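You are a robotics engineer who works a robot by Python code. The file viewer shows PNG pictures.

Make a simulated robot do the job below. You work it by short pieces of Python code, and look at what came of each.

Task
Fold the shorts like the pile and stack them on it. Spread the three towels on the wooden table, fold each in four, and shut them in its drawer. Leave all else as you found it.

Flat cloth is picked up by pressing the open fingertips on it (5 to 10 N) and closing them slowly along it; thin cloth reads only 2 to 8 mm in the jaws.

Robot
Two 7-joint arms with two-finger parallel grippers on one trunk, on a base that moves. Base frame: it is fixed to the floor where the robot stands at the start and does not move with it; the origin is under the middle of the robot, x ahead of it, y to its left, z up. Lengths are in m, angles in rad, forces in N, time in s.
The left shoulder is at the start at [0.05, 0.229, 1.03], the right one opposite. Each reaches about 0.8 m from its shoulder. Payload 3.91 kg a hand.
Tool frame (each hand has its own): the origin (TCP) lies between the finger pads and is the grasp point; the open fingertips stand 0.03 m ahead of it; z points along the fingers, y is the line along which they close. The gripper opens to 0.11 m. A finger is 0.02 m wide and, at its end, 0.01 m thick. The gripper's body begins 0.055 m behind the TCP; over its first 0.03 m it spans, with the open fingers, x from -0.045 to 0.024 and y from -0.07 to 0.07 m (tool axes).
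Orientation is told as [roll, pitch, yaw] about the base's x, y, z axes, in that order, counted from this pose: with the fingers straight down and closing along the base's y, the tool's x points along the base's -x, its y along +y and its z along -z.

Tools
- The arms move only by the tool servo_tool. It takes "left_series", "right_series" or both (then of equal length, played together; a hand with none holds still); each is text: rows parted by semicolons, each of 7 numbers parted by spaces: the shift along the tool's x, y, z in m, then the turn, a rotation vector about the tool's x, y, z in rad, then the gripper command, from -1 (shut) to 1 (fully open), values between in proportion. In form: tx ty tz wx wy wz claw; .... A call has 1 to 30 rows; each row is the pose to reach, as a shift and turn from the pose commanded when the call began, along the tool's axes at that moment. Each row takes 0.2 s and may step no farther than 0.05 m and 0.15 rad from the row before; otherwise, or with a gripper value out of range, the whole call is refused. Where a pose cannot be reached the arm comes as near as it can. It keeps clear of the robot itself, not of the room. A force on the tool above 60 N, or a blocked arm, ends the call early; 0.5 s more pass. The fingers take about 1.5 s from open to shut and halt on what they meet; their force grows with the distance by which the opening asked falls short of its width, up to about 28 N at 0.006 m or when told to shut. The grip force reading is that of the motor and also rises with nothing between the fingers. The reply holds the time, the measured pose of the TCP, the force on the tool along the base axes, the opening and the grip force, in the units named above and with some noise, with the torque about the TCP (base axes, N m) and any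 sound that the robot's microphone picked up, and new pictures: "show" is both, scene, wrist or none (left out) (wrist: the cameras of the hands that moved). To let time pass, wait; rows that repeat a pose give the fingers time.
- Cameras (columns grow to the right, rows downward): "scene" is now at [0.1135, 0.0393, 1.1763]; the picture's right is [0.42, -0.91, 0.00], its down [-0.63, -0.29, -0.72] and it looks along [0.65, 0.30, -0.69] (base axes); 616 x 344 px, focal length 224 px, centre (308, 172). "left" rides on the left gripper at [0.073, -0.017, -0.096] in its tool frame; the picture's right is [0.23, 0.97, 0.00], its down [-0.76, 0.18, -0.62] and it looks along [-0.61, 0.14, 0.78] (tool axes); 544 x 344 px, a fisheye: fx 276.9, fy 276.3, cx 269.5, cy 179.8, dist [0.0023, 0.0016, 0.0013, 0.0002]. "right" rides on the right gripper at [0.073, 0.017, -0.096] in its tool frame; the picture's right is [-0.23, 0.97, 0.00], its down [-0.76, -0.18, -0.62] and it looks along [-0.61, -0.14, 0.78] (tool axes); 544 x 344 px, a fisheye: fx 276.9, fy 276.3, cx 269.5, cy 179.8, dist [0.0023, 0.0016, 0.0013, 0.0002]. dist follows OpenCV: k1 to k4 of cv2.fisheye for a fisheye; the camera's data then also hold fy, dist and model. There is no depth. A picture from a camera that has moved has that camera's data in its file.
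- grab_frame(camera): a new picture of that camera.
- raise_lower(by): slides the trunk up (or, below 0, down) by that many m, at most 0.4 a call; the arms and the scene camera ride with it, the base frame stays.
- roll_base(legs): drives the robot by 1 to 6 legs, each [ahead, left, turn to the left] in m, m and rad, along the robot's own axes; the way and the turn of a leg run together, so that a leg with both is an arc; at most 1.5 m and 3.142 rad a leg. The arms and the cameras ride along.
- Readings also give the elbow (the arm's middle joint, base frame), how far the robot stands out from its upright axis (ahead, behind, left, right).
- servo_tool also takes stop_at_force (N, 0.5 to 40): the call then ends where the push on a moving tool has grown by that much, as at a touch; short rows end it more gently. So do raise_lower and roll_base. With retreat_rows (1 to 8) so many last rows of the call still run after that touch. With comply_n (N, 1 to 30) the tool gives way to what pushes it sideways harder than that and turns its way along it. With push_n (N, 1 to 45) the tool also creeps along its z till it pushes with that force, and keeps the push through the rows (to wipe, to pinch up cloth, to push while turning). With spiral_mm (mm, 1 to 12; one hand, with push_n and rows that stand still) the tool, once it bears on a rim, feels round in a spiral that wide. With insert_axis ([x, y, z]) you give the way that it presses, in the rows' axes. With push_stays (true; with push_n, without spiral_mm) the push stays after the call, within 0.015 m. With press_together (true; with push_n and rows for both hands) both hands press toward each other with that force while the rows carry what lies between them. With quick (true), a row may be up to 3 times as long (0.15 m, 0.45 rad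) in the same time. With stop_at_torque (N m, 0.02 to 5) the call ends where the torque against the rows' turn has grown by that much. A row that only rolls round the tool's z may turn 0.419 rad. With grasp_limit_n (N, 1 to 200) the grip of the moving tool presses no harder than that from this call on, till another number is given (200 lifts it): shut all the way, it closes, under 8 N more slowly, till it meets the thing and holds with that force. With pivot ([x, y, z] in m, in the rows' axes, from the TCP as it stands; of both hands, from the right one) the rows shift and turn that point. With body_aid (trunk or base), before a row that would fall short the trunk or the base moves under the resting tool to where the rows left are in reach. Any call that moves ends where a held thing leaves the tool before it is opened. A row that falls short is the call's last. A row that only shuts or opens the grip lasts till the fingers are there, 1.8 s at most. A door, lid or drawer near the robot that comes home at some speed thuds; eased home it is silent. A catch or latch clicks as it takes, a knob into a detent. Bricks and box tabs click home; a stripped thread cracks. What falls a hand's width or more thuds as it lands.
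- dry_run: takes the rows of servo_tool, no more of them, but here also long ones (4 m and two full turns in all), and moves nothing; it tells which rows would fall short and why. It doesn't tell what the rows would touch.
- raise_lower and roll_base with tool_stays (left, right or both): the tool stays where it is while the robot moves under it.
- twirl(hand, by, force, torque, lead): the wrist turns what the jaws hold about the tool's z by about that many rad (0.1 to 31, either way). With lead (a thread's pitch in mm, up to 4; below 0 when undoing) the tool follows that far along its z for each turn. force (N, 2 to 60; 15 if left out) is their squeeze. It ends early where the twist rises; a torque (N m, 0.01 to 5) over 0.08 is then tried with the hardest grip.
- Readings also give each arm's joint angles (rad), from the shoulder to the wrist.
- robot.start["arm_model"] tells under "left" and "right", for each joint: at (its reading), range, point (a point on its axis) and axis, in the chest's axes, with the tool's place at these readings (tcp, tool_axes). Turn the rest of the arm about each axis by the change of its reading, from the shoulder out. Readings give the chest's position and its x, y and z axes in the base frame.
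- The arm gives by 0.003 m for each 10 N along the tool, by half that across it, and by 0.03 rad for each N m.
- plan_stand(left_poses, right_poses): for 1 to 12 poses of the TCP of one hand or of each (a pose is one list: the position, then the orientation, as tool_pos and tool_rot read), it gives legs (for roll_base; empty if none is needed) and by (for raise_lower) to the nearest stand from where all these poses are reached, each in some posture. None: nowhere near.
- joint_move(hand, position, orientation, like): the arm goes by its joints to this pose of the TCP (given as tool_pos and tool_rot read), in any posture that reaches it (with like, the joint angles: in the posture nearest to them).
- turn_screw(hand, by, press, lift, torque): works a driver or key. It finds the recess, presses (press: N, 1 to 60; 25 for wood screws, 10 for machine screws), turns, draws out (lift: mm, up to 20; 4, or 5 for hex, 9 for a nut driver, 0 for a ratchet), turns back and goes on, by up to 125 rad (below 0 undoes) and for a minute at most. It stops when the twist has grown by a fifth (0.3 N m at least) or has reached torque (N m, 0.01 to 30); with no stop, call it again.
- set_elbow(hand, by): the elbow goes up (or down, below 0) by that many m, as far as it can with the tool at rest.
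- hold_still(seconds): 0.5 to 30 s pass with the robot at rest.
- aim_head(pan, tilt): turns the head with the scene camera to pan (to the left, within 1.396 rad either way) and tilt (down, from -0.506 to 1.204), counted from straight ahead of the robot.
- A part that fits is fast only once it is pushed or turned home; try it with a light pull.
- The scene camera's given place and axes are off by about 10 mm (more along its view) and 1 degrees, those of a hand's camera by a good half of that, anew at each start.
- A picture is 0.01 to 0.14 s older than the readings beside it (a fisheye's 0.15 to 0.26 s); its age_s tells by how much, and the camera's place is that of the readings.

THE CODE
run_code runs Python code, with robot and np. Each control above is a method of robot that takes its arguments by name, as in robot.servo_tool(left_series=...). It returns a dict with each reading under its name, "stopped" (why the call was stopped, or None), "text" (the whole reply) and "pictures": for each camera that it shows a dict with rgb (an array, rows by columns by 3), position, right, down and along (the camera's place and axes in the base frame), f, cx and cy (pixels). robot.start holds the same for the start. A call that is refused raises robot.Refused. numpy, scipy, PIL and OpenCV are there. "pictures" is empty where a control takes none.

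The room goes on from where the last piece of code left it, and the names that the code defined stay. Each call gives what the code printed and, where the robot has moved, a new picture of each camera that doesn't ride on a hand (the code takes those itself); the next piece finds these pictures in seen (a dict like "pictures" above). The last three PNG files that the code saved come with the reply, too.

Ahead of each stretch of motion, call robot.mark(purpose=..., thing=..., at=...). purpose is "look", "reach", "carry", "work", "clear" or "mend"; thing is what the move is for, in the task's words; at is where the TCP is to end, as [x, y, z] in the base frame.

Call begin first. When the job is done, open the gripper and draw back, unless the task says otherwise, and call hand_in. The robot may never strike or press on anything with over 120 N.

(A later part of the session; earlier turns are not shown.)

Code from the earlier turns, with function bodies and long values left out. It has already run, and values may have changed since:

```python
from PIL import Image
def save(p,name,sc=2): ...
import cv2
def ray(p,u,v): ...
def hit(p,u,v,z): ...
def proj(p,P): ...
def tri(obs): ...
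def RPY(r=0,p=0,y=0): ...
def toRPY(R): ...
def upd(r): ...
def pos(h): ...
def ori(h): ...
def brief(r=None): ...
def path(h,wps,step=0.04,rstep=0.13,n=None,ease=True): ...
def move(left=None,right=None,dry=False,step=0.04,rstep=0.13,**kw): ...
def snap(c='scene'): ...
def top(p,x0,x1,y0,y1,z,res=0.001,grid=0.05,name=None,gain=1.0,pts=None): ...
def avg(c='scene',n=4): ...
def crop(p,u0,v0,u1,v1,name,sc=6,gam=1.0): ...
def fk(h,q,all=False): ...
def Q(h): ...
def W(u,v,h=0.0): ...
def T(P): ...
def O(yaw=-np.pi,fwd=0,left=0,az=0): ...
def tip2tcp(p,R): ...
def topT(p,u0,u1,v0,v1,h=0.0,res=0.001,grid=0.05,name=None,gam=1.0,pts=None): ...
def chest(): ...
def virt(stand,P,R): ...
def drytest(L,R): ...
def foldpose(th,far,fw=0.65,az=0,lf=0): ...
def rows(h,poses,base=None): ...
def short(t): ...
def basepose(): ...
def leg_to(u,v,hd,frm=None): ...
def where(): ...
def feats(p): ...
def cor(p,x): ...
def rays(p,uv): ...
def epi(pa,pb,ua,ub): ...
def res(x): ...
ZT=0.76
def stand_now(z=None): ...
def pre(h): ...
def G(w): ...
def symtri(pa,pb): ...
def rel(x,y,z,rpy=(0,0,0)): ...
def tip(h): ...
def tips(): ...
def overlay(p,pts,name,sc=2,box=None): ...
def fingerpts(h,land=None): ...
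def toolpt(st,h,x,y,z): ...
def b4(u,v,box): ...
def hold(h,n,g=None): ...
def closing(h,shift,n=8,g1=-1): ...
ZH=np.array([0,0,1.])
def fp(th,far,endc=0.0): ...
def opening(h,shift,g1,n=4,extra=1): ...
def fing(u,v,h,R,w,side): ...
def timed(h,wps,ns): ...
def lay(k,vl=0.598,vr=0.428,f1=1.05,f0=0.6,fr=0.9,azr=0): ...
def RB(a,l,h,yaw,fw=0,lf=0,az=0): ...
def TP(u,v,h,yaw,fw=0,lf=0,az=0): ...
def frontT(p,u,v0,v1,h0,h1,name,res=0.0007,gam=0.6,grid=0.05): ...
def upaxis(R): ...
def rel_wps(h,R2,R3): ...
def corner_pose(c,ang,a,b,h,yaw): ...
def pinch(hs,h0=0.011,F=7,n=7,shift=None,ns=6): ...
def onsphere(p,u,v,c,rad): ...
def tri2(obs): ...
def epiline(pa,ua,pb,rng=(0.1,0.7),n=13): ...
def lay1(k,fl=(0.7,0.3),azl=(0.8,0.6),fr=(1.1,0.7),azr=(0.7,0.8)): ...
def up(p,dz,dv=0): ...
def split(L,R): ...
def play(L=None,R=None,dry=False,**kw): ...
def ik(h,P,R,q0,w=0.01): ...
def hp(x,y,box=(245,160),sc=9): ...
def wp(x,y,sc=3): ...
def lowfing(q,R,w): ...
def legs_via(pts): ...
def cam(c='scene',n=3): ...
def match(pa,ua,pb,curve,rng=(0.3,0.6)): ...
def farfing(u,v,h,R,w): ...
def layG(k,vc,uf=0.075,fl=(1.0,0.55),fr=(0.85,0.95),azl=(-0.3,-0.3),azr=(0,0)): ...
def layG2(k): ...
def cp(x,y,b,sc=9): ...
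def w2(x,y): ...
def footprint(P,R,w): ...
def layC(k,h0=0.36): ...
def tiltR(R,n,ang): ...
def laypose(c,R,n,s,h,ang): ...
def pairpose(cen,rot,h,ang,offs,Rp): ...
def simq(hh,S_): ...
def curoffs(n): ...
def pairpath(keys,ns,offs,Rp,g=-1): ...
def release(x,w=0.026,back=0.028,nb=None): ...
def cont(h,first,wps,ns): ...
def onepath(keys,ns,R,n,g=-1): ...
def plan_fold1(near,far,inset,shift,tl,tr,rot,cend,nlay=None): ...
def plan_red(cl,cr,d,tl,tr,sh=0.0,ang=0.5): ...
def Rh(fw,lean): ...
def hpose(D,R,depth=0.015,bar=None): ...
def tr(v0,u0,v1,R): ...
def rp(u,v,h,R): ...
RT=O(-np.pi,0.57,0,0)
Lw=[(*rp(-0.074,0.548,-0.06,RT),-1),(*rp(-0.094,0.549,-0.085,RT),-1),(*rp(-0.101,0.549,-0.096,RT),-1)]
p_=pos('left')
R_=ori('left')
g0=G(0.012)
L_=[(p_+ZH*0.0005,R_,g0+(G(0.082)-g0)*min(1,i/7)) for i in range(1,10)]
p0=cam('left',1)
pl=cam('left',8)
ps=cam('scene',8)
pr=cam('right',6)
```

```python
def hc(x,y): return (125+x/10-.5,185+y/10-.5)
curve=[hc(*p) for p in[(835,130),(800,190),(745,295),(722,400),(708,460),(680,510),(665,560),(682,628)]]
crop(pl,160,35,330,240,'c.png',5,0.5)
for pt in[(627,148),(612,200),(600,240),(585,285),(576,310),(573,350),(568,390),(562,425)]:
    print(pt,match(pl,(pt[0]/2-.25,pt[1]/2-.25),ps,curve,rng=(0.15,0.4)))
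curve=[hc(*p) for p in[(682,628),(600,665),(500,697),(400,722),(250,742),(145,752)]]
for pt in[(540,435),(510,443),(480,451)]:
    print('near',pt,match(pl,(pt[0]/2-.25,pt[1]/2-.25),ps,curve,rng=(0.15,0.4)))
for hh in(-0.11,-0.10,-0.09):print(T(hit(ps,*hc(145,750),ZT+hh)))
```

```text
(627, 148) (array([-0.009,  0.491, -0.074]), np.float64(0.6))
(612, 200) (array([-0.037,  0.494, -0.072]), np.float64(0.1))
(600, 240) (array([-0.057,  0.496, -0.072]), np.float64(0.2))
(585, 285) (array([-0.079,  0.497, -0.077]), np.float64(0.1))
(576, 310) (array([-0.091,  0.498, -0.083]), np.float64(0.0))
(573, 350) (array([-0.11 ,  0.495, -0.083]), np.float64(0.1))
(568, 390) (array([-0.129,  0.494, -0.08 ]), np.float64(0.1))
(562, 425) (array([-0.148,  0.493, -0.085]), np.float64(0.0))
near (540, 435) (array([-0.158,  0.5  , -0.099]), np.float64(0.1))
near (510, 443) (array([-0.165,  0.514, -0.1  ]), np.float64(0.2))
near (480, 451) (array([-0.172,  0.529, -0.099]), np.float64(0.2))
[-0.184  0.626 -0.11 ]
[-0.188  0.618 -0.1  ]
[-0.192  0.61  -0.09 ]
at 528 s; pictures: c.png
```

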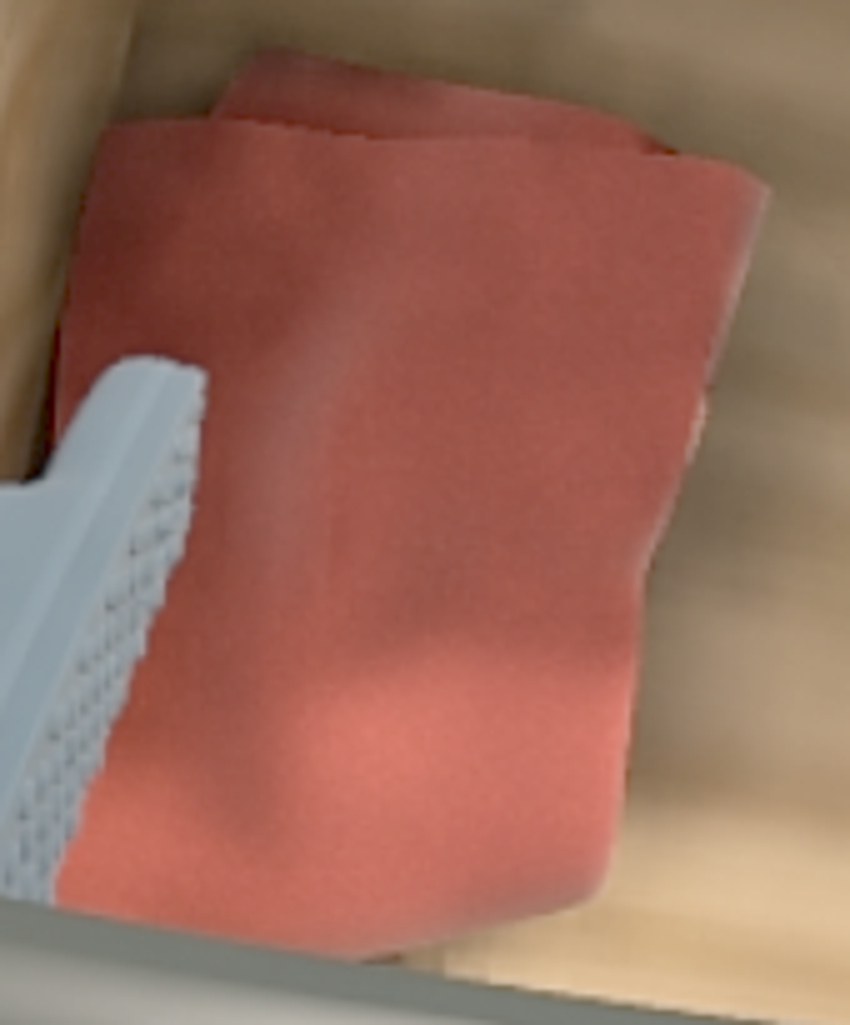

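```python
Rw=[(*TP(-0.07,0.08,0.11,np.pi/2,0.25,0.55,0),G(0.07)),(*TP(-0.10,0.25,0.01,np.pi/2,0.15,0.8,0),G(0.08))]
t=move(None,Rw,dry=True)
if 'every row' in str(t):
    robot.mark(purpose='look',thing='red towel in the drawer',at=Rw[-1][0].tolist())
    r=move(None,Rw);brief();tips()
    pr=cam('right',8);save(pr,'r.png',2);print(T(pr['position']))
    frontv=lambda p,v,u0,u1,h0,h1,res: cv2.remap(p['rgb'],*np.moveaxis(np.nan_to_num(proj(p,np.array([[W(u,v,h) for u in np.arange(u0,u1,res)] for h in np.arange(h1,h0,-res)])),nan=-9).astype(np.float32),-1,0),cv2.INTER_CUBIC)
    im=frontv(pr,0.5,-0.24,0.04,-0.14,-0.01,0.0005);Image.fromarray((255*(im/255.)**0.55).astype(np.uint8)).resize((1120,520),Image.BICUBIC).save('f.png')
```

```text
dry: every row is in reach
t 530.5 stopped None base [0.0021, 0.1375, 0.085] chestz 1.0736
  left [0.4259, 0.5202, 0.8151] [-0.002, 0.572, -3.061] F [-0.2, -0.2, 0.0] w 0.0799 gf 0.0 elb [0.0829, 0.675, 1.052]
  right [0.4467, 0.219, 0.7899] [-0.192, -0.791, 1.73] F [-0.6, -0.1, 0.4] w 0.0799 gf 0.0 elb [0.2889, -0.177, 0.8671]
  >> ["right joints allow a turn about the tool's z of: [4.014, -2.618]", 'stops so far: 1']
tips L [-0.085  0.53   0.03 ] R [-0.101  0.249  0.009]
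[-0.134  0.116  0.037]
at 530 s; pictures: scene, r.png, f.png
```

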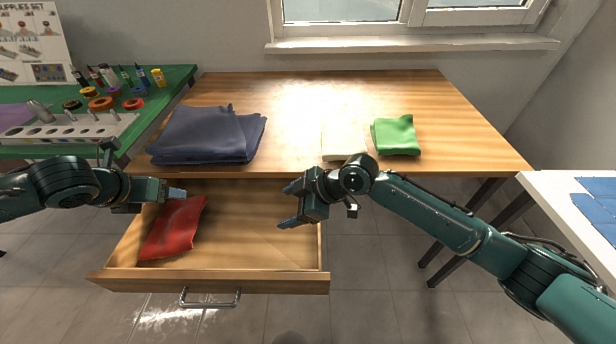

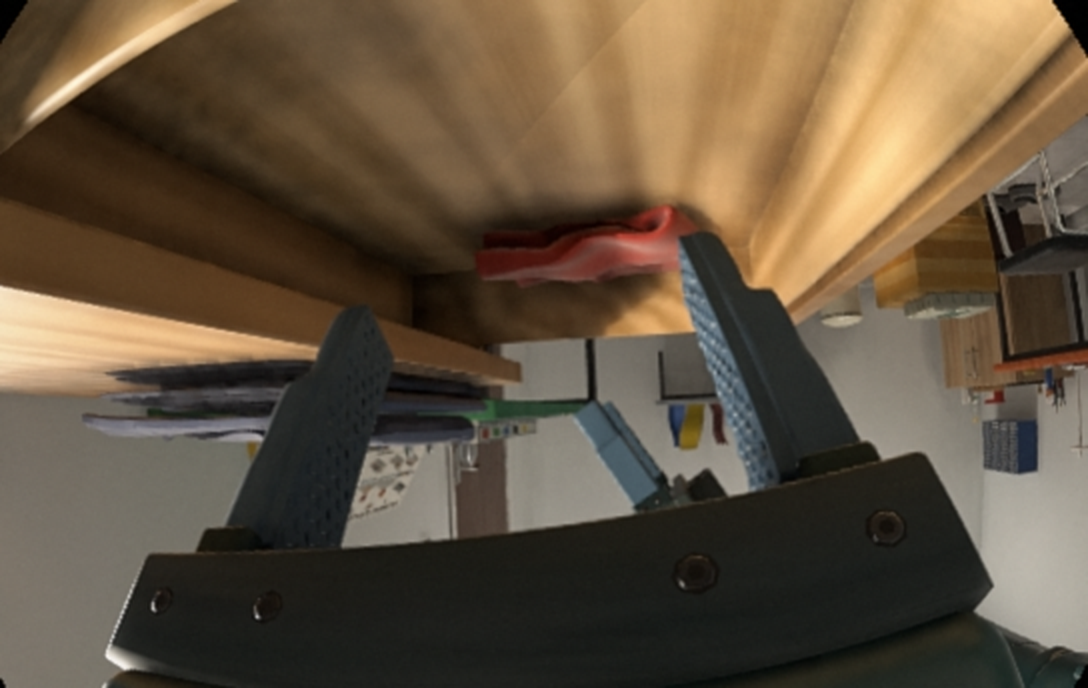

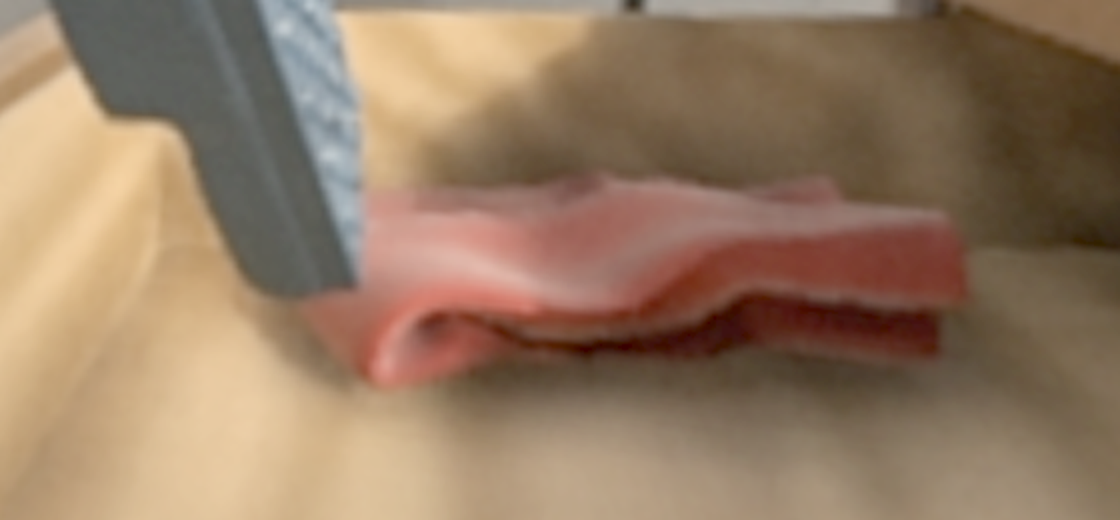

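```python
PRs0=pr
robot.mark(purpose='mend',thing='red towel (pat flat)',at=rp(-0.065,0.548,-0.09,RT)[0].tolist())
r=move([(*rp(-0.075,0.546,-0.03,RT),G(0.025)),(*rp(-0.07,0.546,-0.08,RT),G(0.022))],step=0.025);brief();tips()
S_=hold('left',5)+opening('left',[0,0,0],G(0.07),n=6,extra=2)
r=play(S_,None,push_n=9);brief();tips()
p0=cam('right',3)
r=move([(pos('left')+ZH*0.03,ori('left'),G(0.07)),(*rp(-0.09,0.53,0.035,RT),G(0.07))],step=0.03);brief();tips()
pr=cam('right',8);pl=cam('left',8)
def side(p,name,v=0.5):
    im=frontv(p,v,-0.24,0.04,-0.14,-0.01,0.0005);Image.fromarray((255*(im/255.)**0.55).astype(np.uint8)).resize((1120,520),Image.BICUBIC).save(name)
side(p0,'f0.png');side(pr,'f.png');topT(pl,-0.24,0.04,0.42,0.66,h=-0.098,res=0.0004,name='t.png',gam=0.55,grid=0.02)
```

```text
t 532.1 stopped None base [0.0021, 0.1375, 0.085] chestz 1.0744
  left [0.4396, 0.538, 0.7051] [0.005, 0.571, -3.059] F [-0.3, -0.2, 0.4] w 0.0224 gf 0.1 elb [0.1171, 0.6629, 1.0209]
  right [0.4468, 0.2197, 0.7905] [-0.192, -0.791, 1.73] F [-0.9, 0.0, 0.2] w 0.0799 gf 0.1 elb [0.289, -0.1758, 0.8678]
  >> ["left joints allow a turn about the tool's z of: [1.396, -6.283]", 'stops so far: 1']
tips L [-0.07   0.546 -0.08 ] R [-0.1   0.25  0.01]
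t 537.3 stopped None base [0.0021, 0.1375, 0.085] chestz 1.0744
  left [0.4549, 0.5375, 0.6857] [0.0, 0.571, -3.067] F [-1.6, -2.7, 7.5] w 0.069 gf 0.0 elb [0.1341, 0.6561, 1.009]
  right [0.4464, 0.2193, 0.7909] [-0.192, -0.791, 1.73] F [-0.7, 0.0, 0.3] w 0.0799 gf 0.0 elb [0.289, -0.1758, 0.8678]
  >> ["left joints allow a turn about the tool's z of: [1.396, -6.283]", 'stops so far: 1']
tips L [-0.055  0.545 -0.1  ] R [-0.101  0.25   0.01 ]
t 539.0 stopped None base [0.0021, 0.1375, 0.085] chestz 1.0743
  left [0.4218, 0.5214, 0.8167] [0.003, 0.567, -3.054] F [0.0, 0.0, -0.3] w 0.0696 gf 0.0 elb [0.0799, 0.6751, 1.0549]
  right [0.4468, 0.2197, 0.7906] [-0.191, -0.791, 1.73] F [-0.8, 0.2, 0.3] w 0.0799 gf 0.0 elb [0.289, -0.1758, 0.8678]
  >> ["left joints allow a turn about the tool's z of: [0.873, -5.236]", 'stops so far: 1']
tips L [-0.089  0.531  0.031] R [-0.1   0.25  0.01]
at 539 s; pictures: scene, f0.png, f.png, t.png
```

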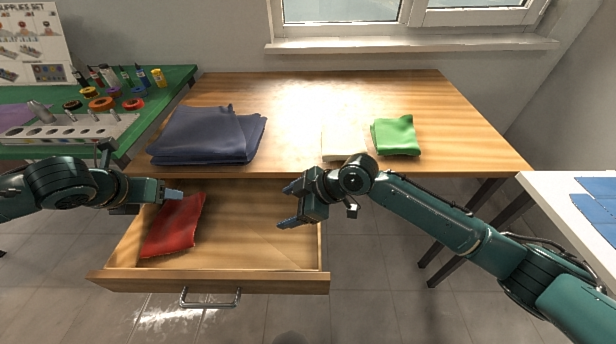

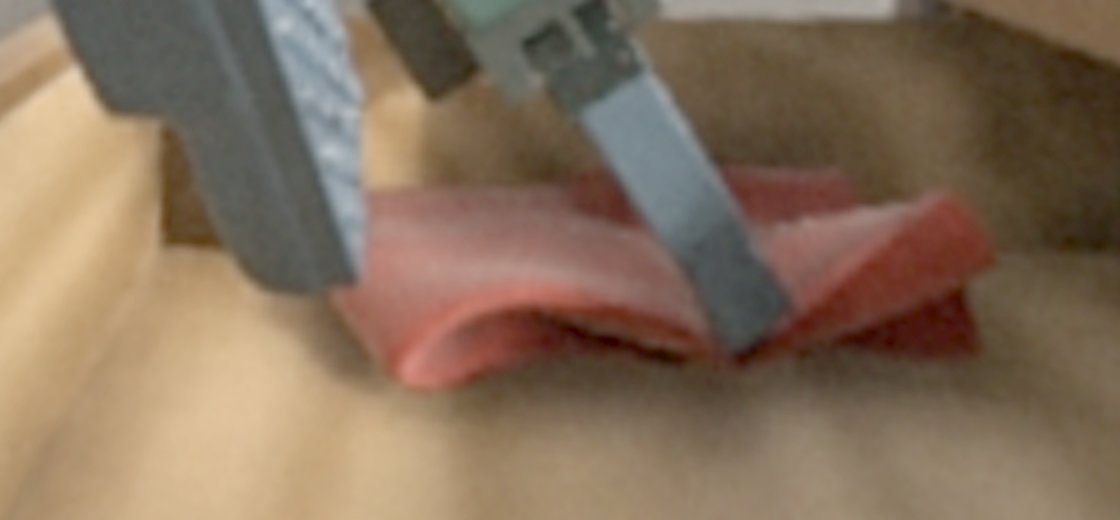

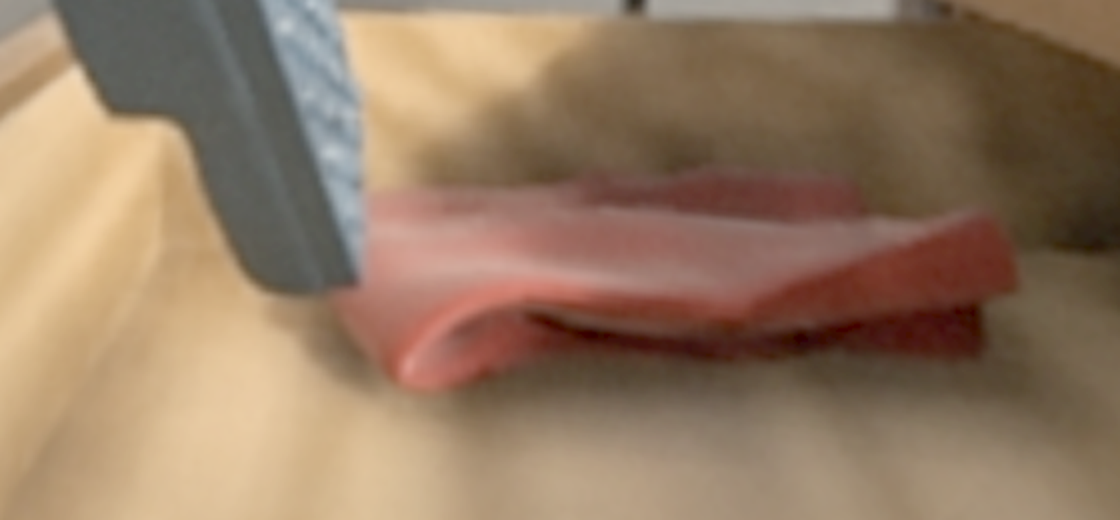

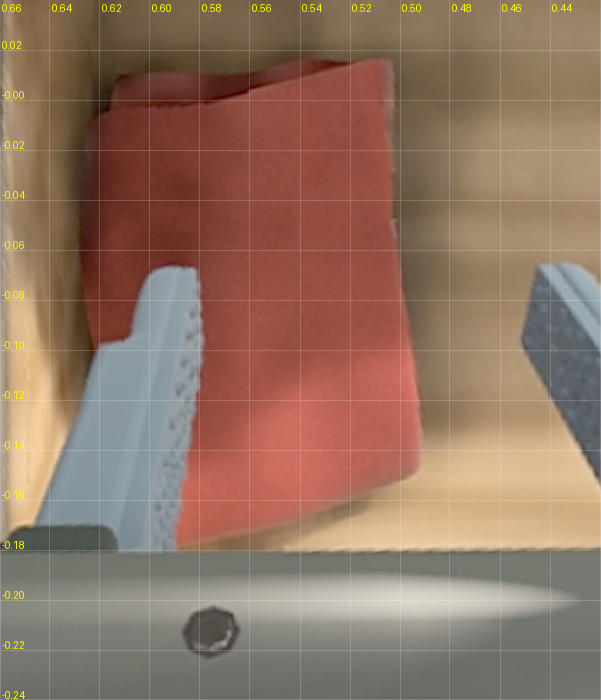

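```python
RG=O(np.pi,0.55,0,-0.04)
Rw=[(*TP(-0.05,0.13,0.09,2.0,0.3,0.5,0),G(0.07)),(*TP(0.06,-0.02,0.11,2.7,0.5,0.1,0),G(0.065)),(*rp(0.145,-0.073,0.07,RG),G(0.065))]
Lw=[(*TP(-0.11,0.57,0.07,-2.5,0.55,-0.2,0),G(0.05)),(*TP(-0.12,0.6,0.09,-1.9,0.55,-0.45,0),G(0.04))]
t=move(Lw,Rw,dry=True)
for st_ in[(-0.55,0.24,0,1.074),(-0.55,0.27,0,1.074),(-0.54,0.25,0.08,1.074)]:
    print(st_,short(drytest(None,[(*virt(st_,*rp(*p,O(np.pi,0.55))),0) for p in[(0.16,0.092,0.07),(0.165,0.092,0.0),(0.15,0.092,0.08),(-0.075,0.39,0.02),(-0.1,0.41,-0.105)]])))
if 'every row' in str(t):
    robot.mark(purpose='reach',thing='green towel',at=Rw[-1][0].tolist())
    r=move(Lw,Rw);brief();tips()
    pr=cam('right',4);save(pr,'r.png',2);topT(pr,0.02,0.32,-0.22,0.08,h=0.014,res=0.0005,name='t.png',gam=1.0,grid=0.02)
```

```text
dry: every row is in reach
(-0.55, 0.24, 0, 1.074) every row is in reach
(-0.55, 0.27, 0, 1.074) every row is in reach
(-0.54, 0.25, 0.08, 1.074) every row is in reach
t 542.9 stopped None base [0.0021, 0.1375, 0.085] chestz 1.0743
  left [0.3862, 0.6006, 0.8725] [0.681, -0.232, -1.91] F [0.3, 0.9, 1.0] w 0.0406 gf 0.1 elb [-0.009, 0.6758, 1.0789]
  right [0.7043, -0.0631, 0.8546] [-0.009, 0.551, -3.107] F [-1.3, 1.1, -0.8] w 0.065 gf 0.1 elb [0.3471, -0.2222, 1.007]
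  >> ["left joints allow a turn about the tool's z of: [1.047, -4.887]", "right joints allow a turn about the tool's z of: [6.283, -0.524]", 'stops so far: 1']
tips L [-0.12   0.601  0.09 ] R [ 0.146 -0.074  0.069]
at 543 s; pictures: scene, r.png, t.png
```

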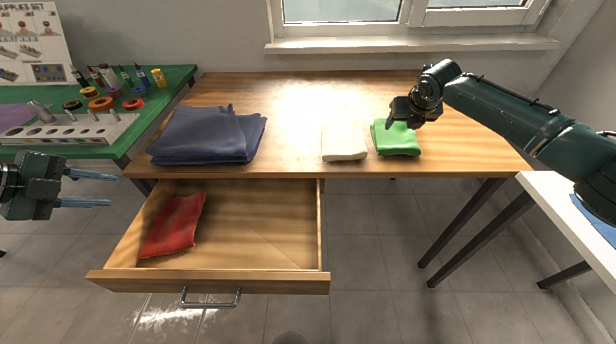

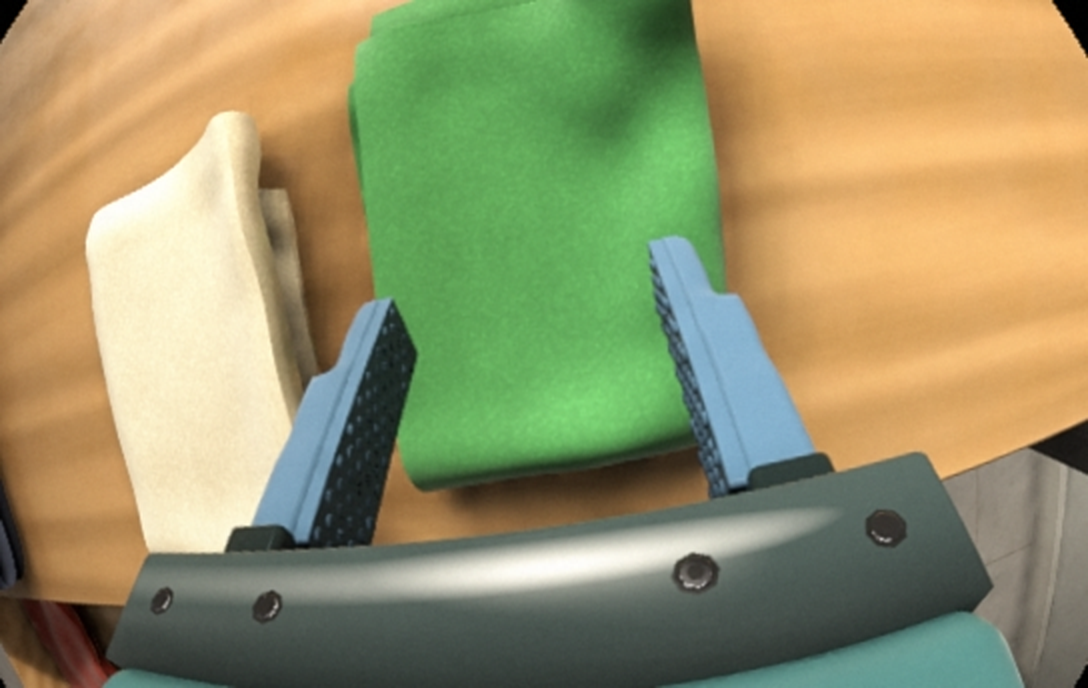

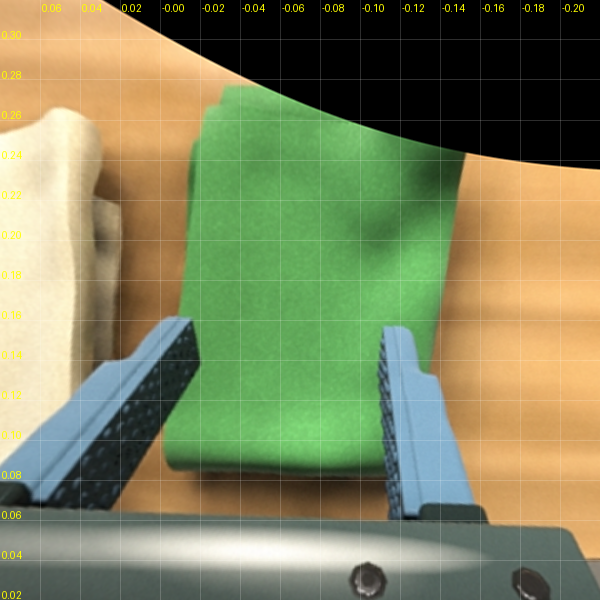

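```python
RG=O(np.pi,0.53,0,-0.11);RT=O(np.pi,0.55,0,0)
r=move(None,[(*rp(0.165,-0.074,0.042,RG),G(0.065)),(*rp(0.173,-0.075,0.022,RG),G(0.065))],step=0.025);tips()
r=pinch(['right'],h0=0.018,F=10,n=9,ns=5)
p0=cam('right',2);save(p0,'r0.png',2)
if r['right_grip_width']>0.011:
    robot.mark(purpose='carry',thing='green towel',at=rp(-0.1,0.256,-0.095,RT)[0].tolist())
    t_=tip('right');Rr_=ori('right')
    r=move(None,[(*rp(t_[0]-0.001,t_[1],0.03,Rr_),-1),(*rp(0.14,-0.07,0.1,RT),-1)],step=0.025);brief();tips()
    pr=cam('right',2);save(pr,'r.png',2);ps=cam('scene',3);crop(ps,320,60,480,180,'c.png',7,0.8)
```

```text
tips L [-0.12   0.601  0.09 ] R [ 0.172 -0.075  0.023]
t 549.4 stopped None base [0.0021, 0.1375, 0.085] chestz 1.0744
  left [0.3853, 0.6006, 0.8727] [0.682, -0.232, -1.903] F [0.1, 1.2, 0.9] w 0.0406 gf 0.0 elb [-0.0099, 0.6761, 1.079]
  right [0.7387, -0.061, 0.8044] [0.009, 0.541, 3.114] F [-2.0, 0.5, 10.2] w 0.0191 gf 25.8 elb [0.363, -0.168, 0.992]
  >> ["right joints allow a turn about the tool's z of: [6.109, -0.349]", 'stops so far: 1']
tips L [-0.121  0.601  0.09 ] R [ 0.18  -0.076  0.019]
t 550.8 stopped None base [0.0021, 0.1375, 0.085] chestz 1.0741
  left [0.3861, 0.6002, 0.8726] [0.681, -0.232, -1.902] F [0.3, 0.9, 0.8] w 0.0406 gf 0.1 elb [-0.0099, 0.6761, 1.079]
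  right [0.6987, -0.0602, 0.8793] [-0.002, 0.538, -3.065] F [-1.4, 1.1, -1.2] w 0.0172 gf 20.7 elb [0.347, -0.2249, 1.014]
  >> ["right joints allow a turn about the tool's z of: [6.283, -0.524]", 'stops so far: 1']
tips L [-0.12  0.6   0.09] R [ 0.14  -0.07   0.094]
at 552 s; pictures: scene, r0.png, r.png, c.png
```

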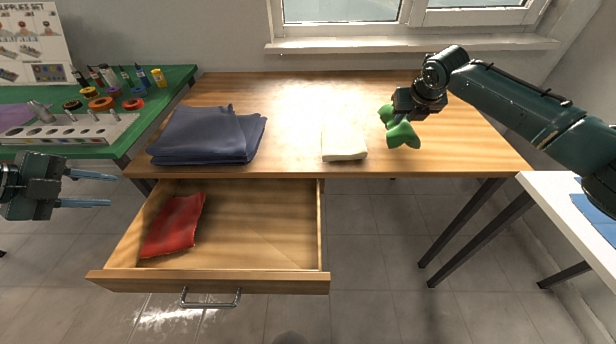

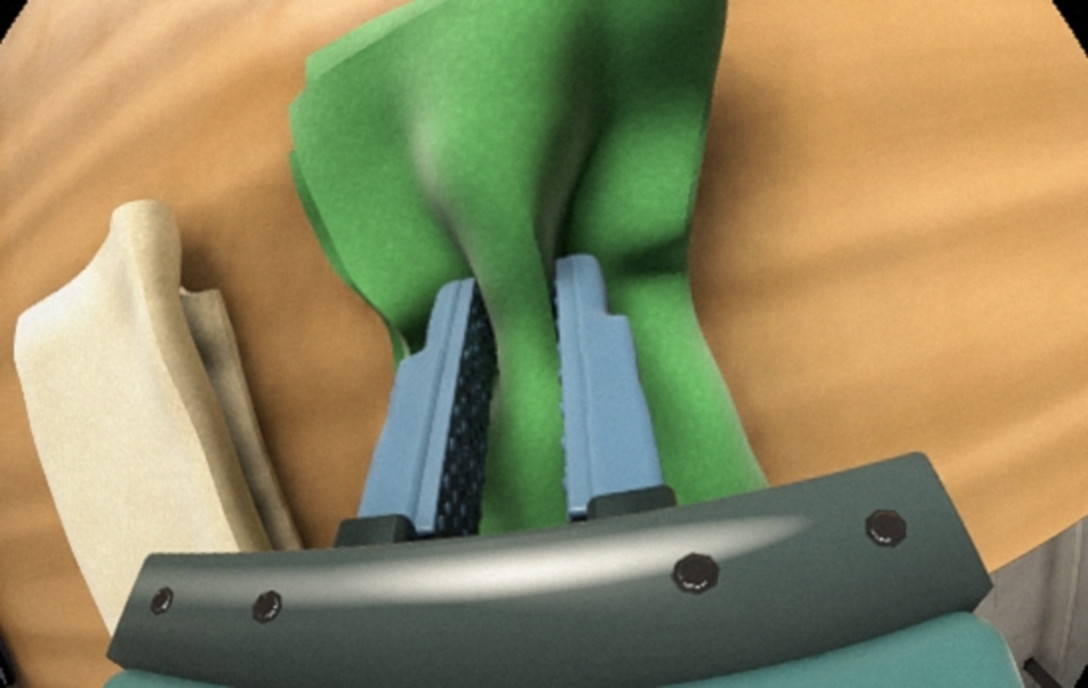

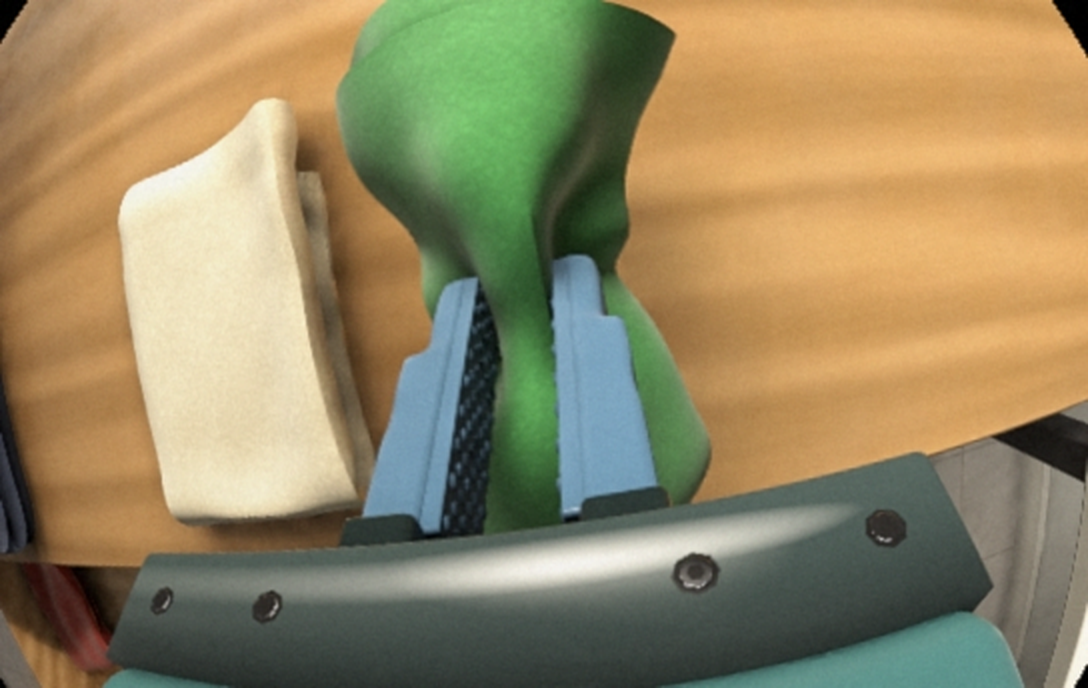

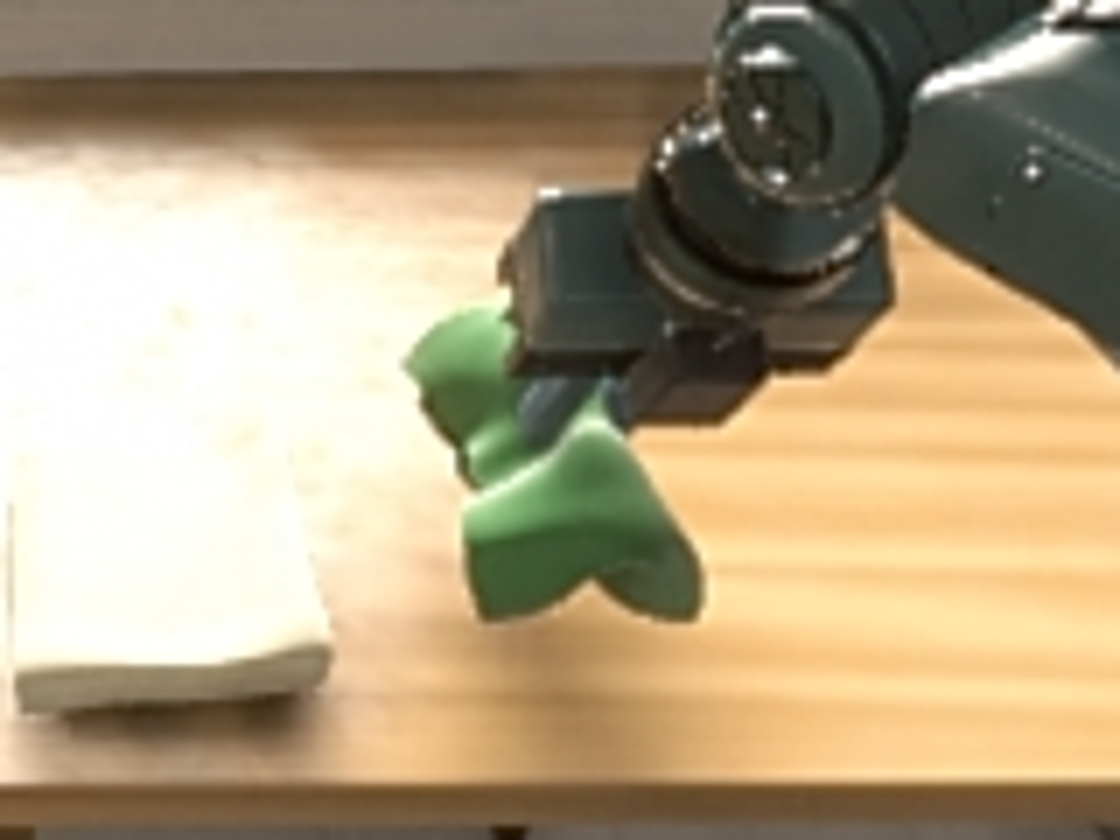

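```python
Rw=[(*rp(0.02,-0.04,0.105,RT),-1),(*rp(-0.065,0.10,0.085,RT),-1),(*rp(-0.08,0.235,0.04,RT),-1),(*rp(-0.08,0.25,-0.03,RT),-1)]
t=move(None,Rw,dry=True,step=0.035)
if 'every row' in str(t):
    r=move(None,Rw,step=0.035);brief();tips()
    pl=cam('left',5);q=proj(pl,W(-0.08,0.25,-0.07)).astype(int);print(q);crop(pl,q[0]-90,q[1]-55,q[0]+90,q[1]+55,'c2.png',6,0.6)
    ps=cam('scene',4);crop(ps,220,150,350,285,'c.png',7,0.7)
    pr=cam('right',3);pts_=[(W(u_,0.171,-0.04),(255,0,0)) for u_ in np.linspace(-0.22,0.02,9)]+[(W(u_,0.171,-0.112),(0,255,0)) for u_ in np.linspace(-0.22,0.02,9)]
    overlay(pr,pts_,'r.png',2)
```

```text
dry: every row is in reach
t 555.3 stopped None base [0.0021, 0.1375, 0.085] chestz 1.0736
  left [0.3861, 0.6002, 0.8724] [0.681, -0.232, -1.902] F [0.2, 0.8, 0.7] w 0.0406 gf 0.1 elb [-0.0099, 0.6761, 1.079]
  right [0.4536, 0.2416, 0.7558] [-0.009, 0.548, -3.061] F [-1.0, 1.1, -1.0] w 0.0172 gf 19.8 elb [0.3491, -0.068, 0.9291]
  >> ["right joints allow a turn about the tool's z of: [2.793, -2.094]", 'stops so far: 1']
tips L [-0.12  0.6   0.09] R [-0.08  0.25 -0.03]
[235 176]
at 556 s; pictures: scene, c2.png, c.png, r.png
```

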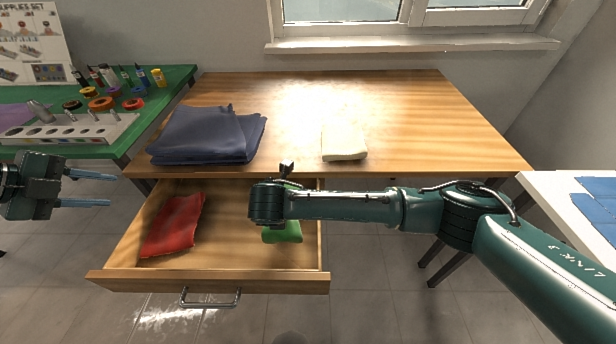

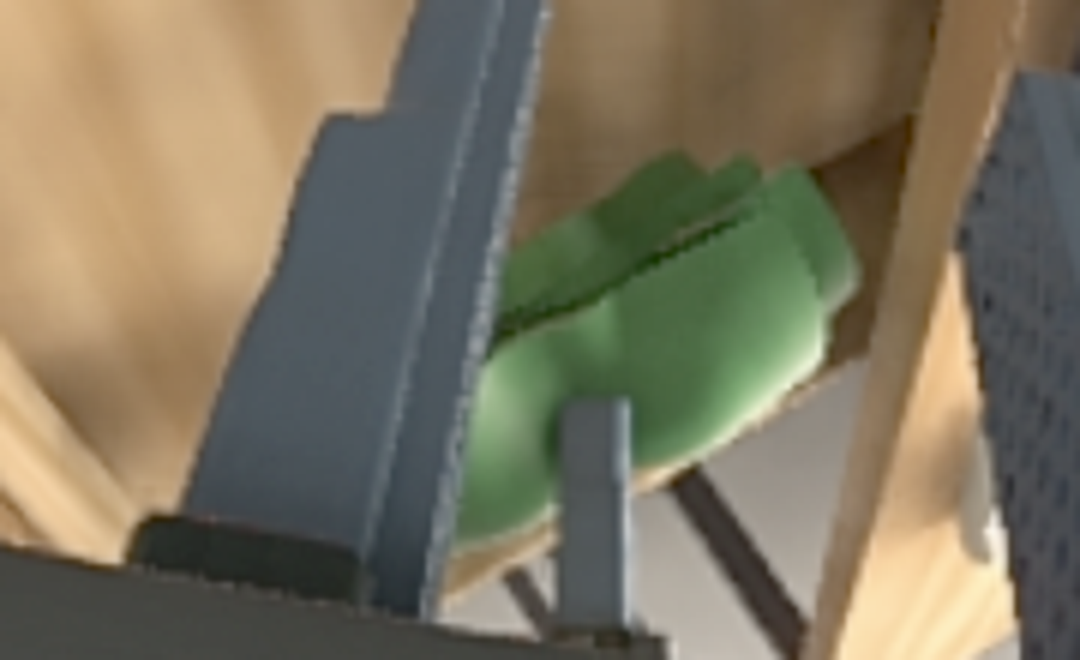

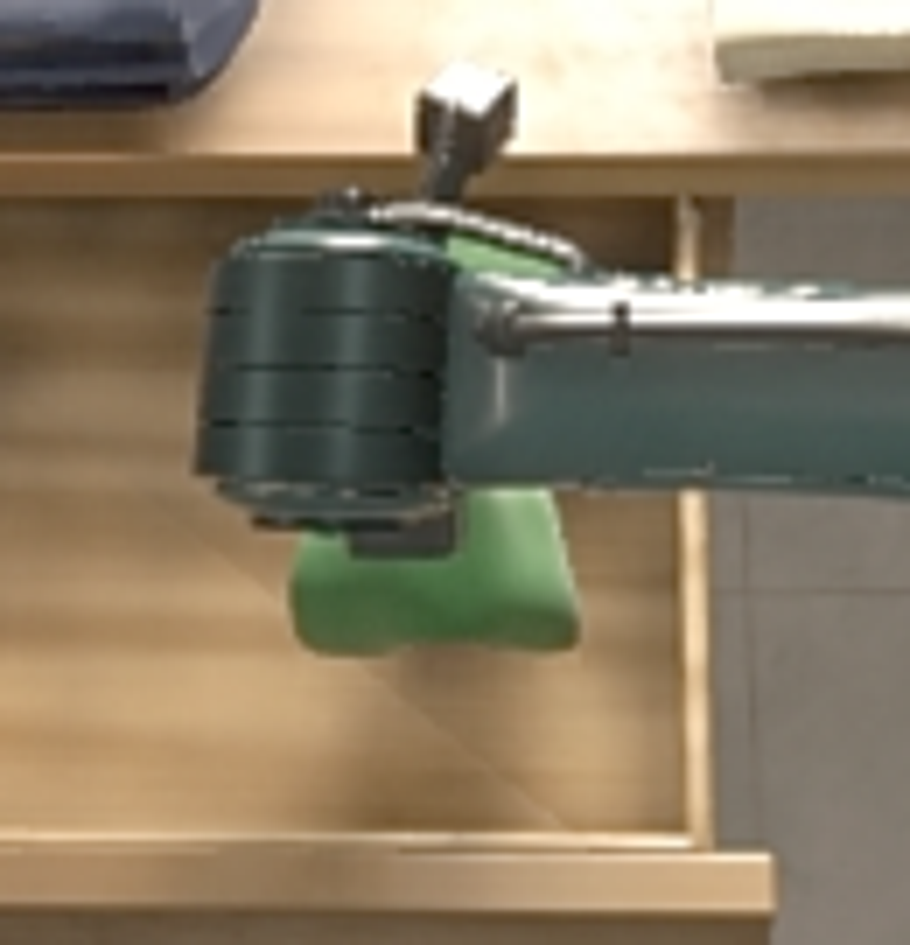

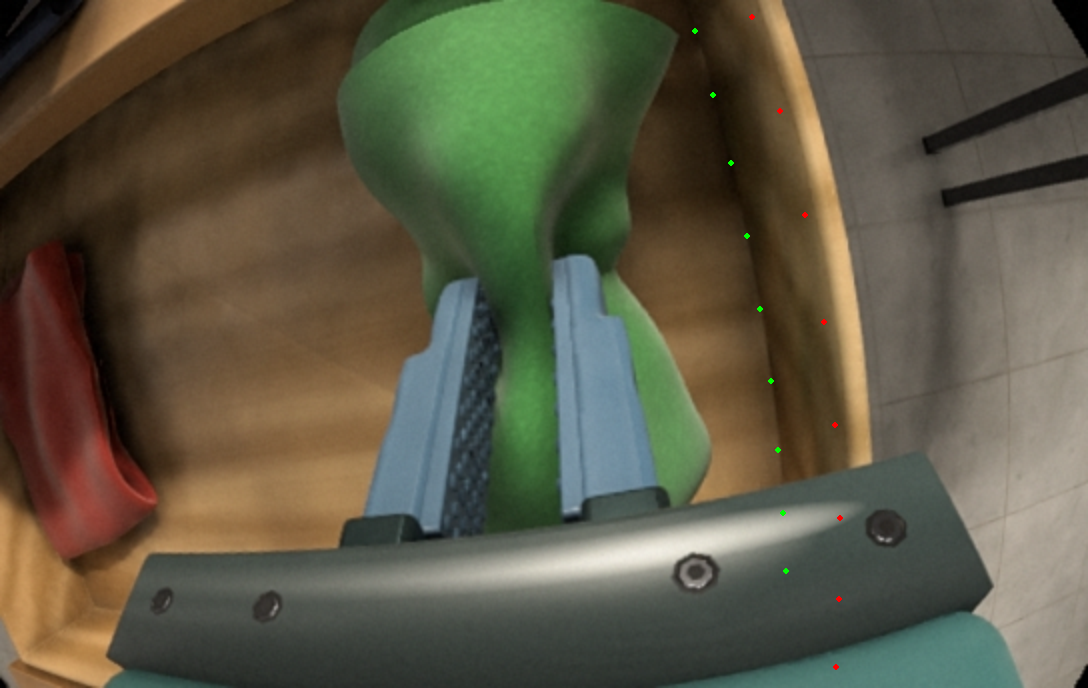

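```python
Rw=[(*rp(-0.078,0.277,-0.047,RT),-1),(*rp(-0.086,0.247,-0.068,RT),-1),(*rp(-0.094,0.262,-0.084,RT),-1),(*rp(-0.098,0.257,-0.09,RT),-1)]
R_=timed('right',Rw,[3,4,3,2])
t=play(None,R_,dry=True)
if 'every row' in str(t):
    r=play(None,R_);brief();tips()
    p0=cam('right',2);save(p0,'r0.png',2)
    pl=cam('left',5);q=proj(pl,W(-0.09,0.25,-0.09)).astype(int);crop(pl,q[0]-90,q[1]-55,q[0]+90,q[1]+55,'c2.png',6,0.6)
    ps=cam('scene',4);crop(ps,220,150,350,285,'c.png',7,0.7)
```

```text
dry: every row is in reach
t 558.6 stopped None base [0.0021, 0.1376, 0.085] chestz 1.0736
  left [0.3859, 0.6002, 0.8724] [0.681, -0.232, -1.902] F [-0.1, 0.9, 1.0] w 0.0406 gf 0.1 elb [-0.0099, 0.6761, 1.079]
  right [0.4354, 0.2483, 0.6978] [0.002, 0.558, -3.061] F [-1.0, 2.0, 3.5] w 0.0168 gf 19.8 elb [0.3318, -0.0571, 0.903]
  >> ["right joints allow a turn about the tool's z of: [2.618, -2.094]", 'stops so far: 1']
tips L [-0.12  0.6   0.09] R [-0.098  0.258 -0.088]
at 559 s; pictures: scene, r0.png, c2.png, c.png
```

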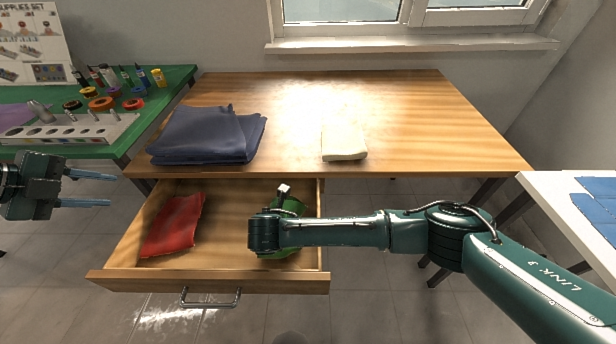

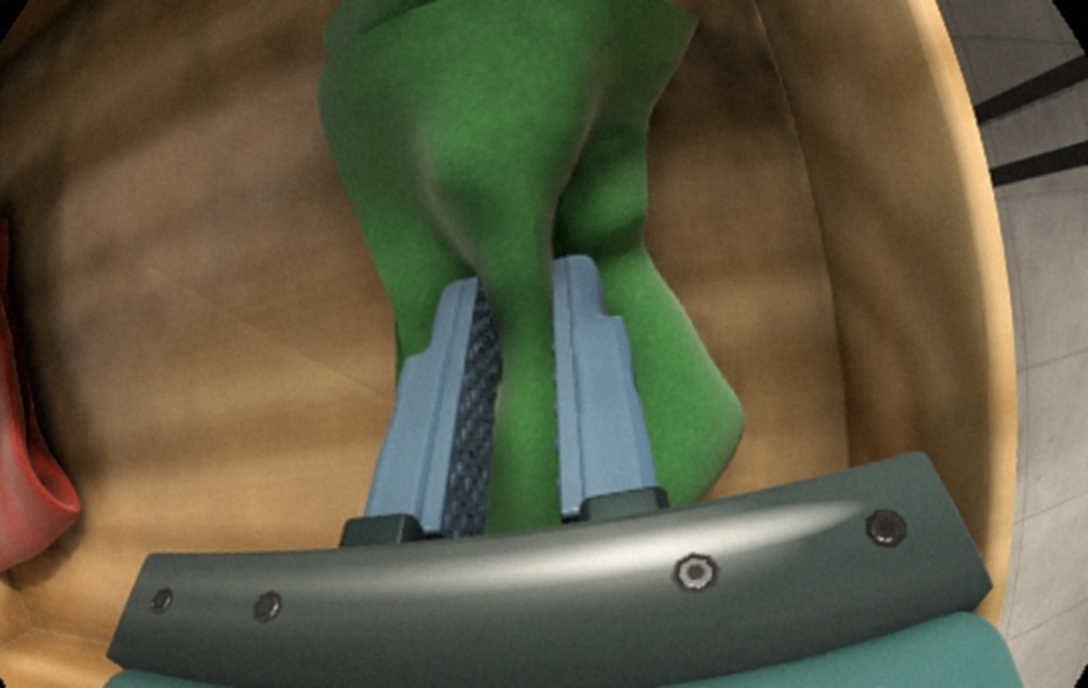

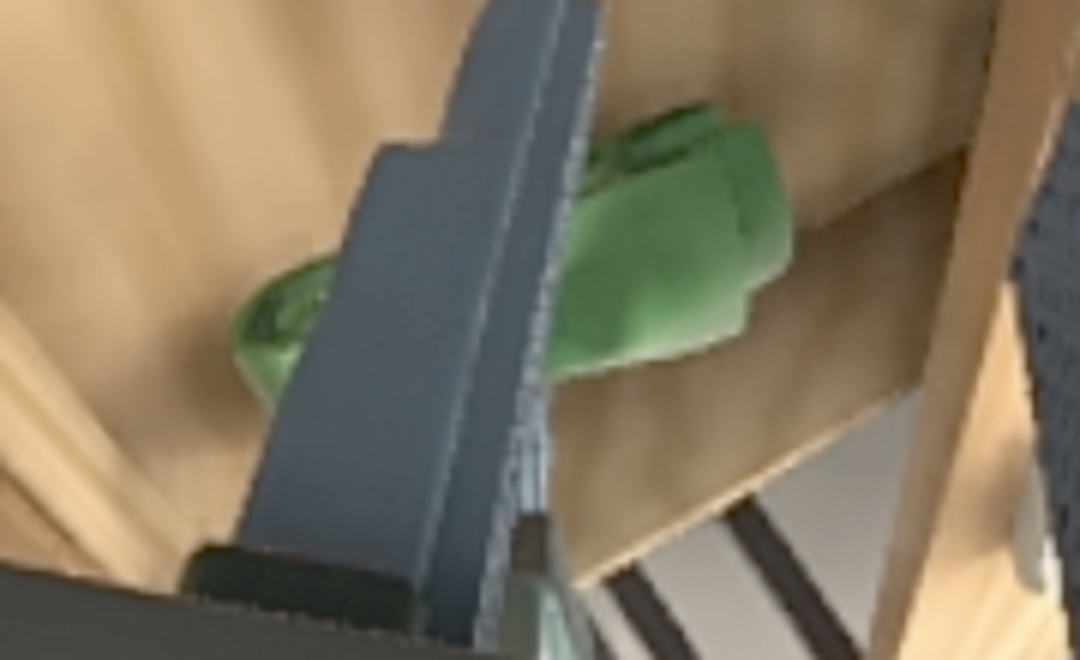

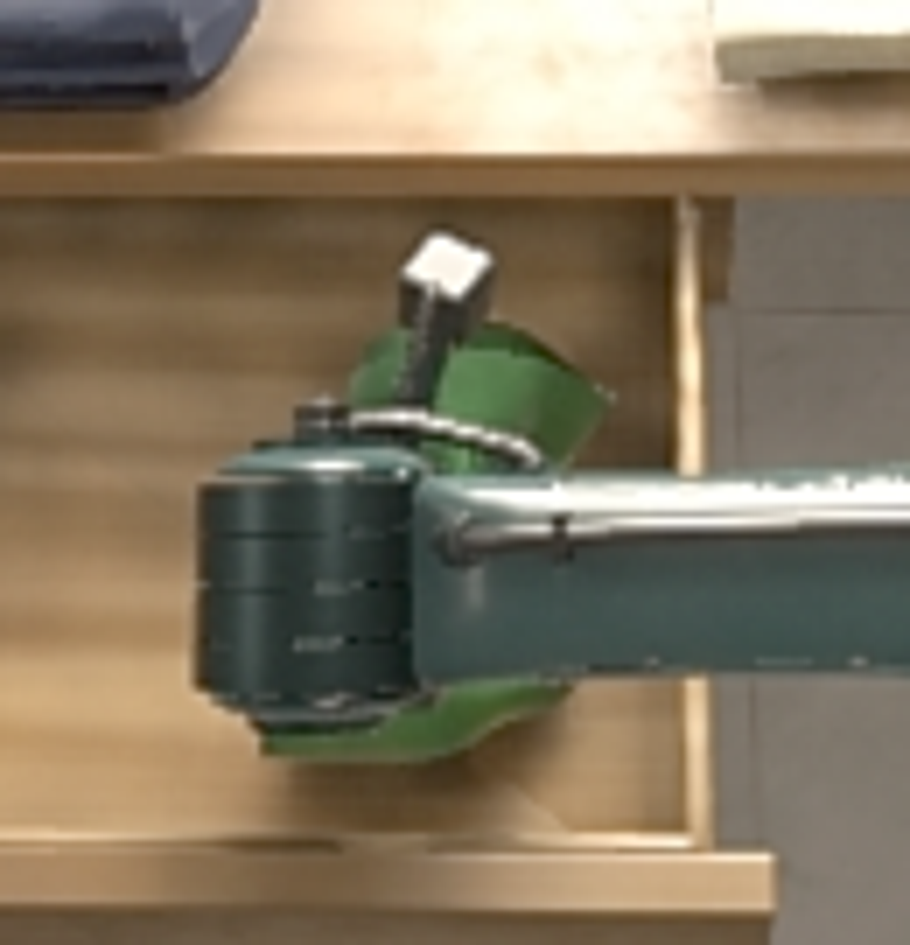

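```python
robot.mark(purpose='mend',thing='green towel (roll its edge out)',at=rp(-0.08,0.32,-0.087,RT)[0].tolist())
R_=timed('right',[(*rp(-0.092,0.28,-0.086,RT),-1),(*rp(-0.08,0.32,-0.087,RT),-1)],[3,5])
t=play(None,R_,dry=True)
if 'every row' in str(t):
    r=play(None,R_);brief();tips()
    p0=cam('right',2);save(p0,'r0.png',2)
    pl=cam('left',5);q=proj(pl,W(-0.08,0.31,-0.09)).astype(int);crop(pl,q[0]-90,q[1]-55,q[0]+90,q[1]+55,'c2.png',6,0.6)
    ps=cam('scene',4);crop(ps,200,150,330,285,'c.png',7,0.7)
```

```text
dry: every row is in reach
t 560.8 stopped None base [0.0021, 0.1375, 0.085] chestz 1.0736
  left [0.386, 0.6001, 0.8726] [0.68, -0.231, -1.903] F [-0.2, 1.0, 0.9] w 0.0406 gf 0.2 elb [-0.0099, 0.6761, 1.079]
  right [0.4482, 0.3103, 0.6974] [0.007, 0.548, -3.06] F [-1.6, -0.2, 2.2] w 0.0172 gf 20.2 elb [0.3201, 0.0081, 0.9099]
  >> ["right joints allow a turn about the tool's z of: [2.618, -1.745]", 'stops so far: 1']
tips L [-0.12  0.6   0.09] R [-0.08   0.319 -0.088]
at 561 s; pictures: scene, r0.png, c2.png, c.png
```

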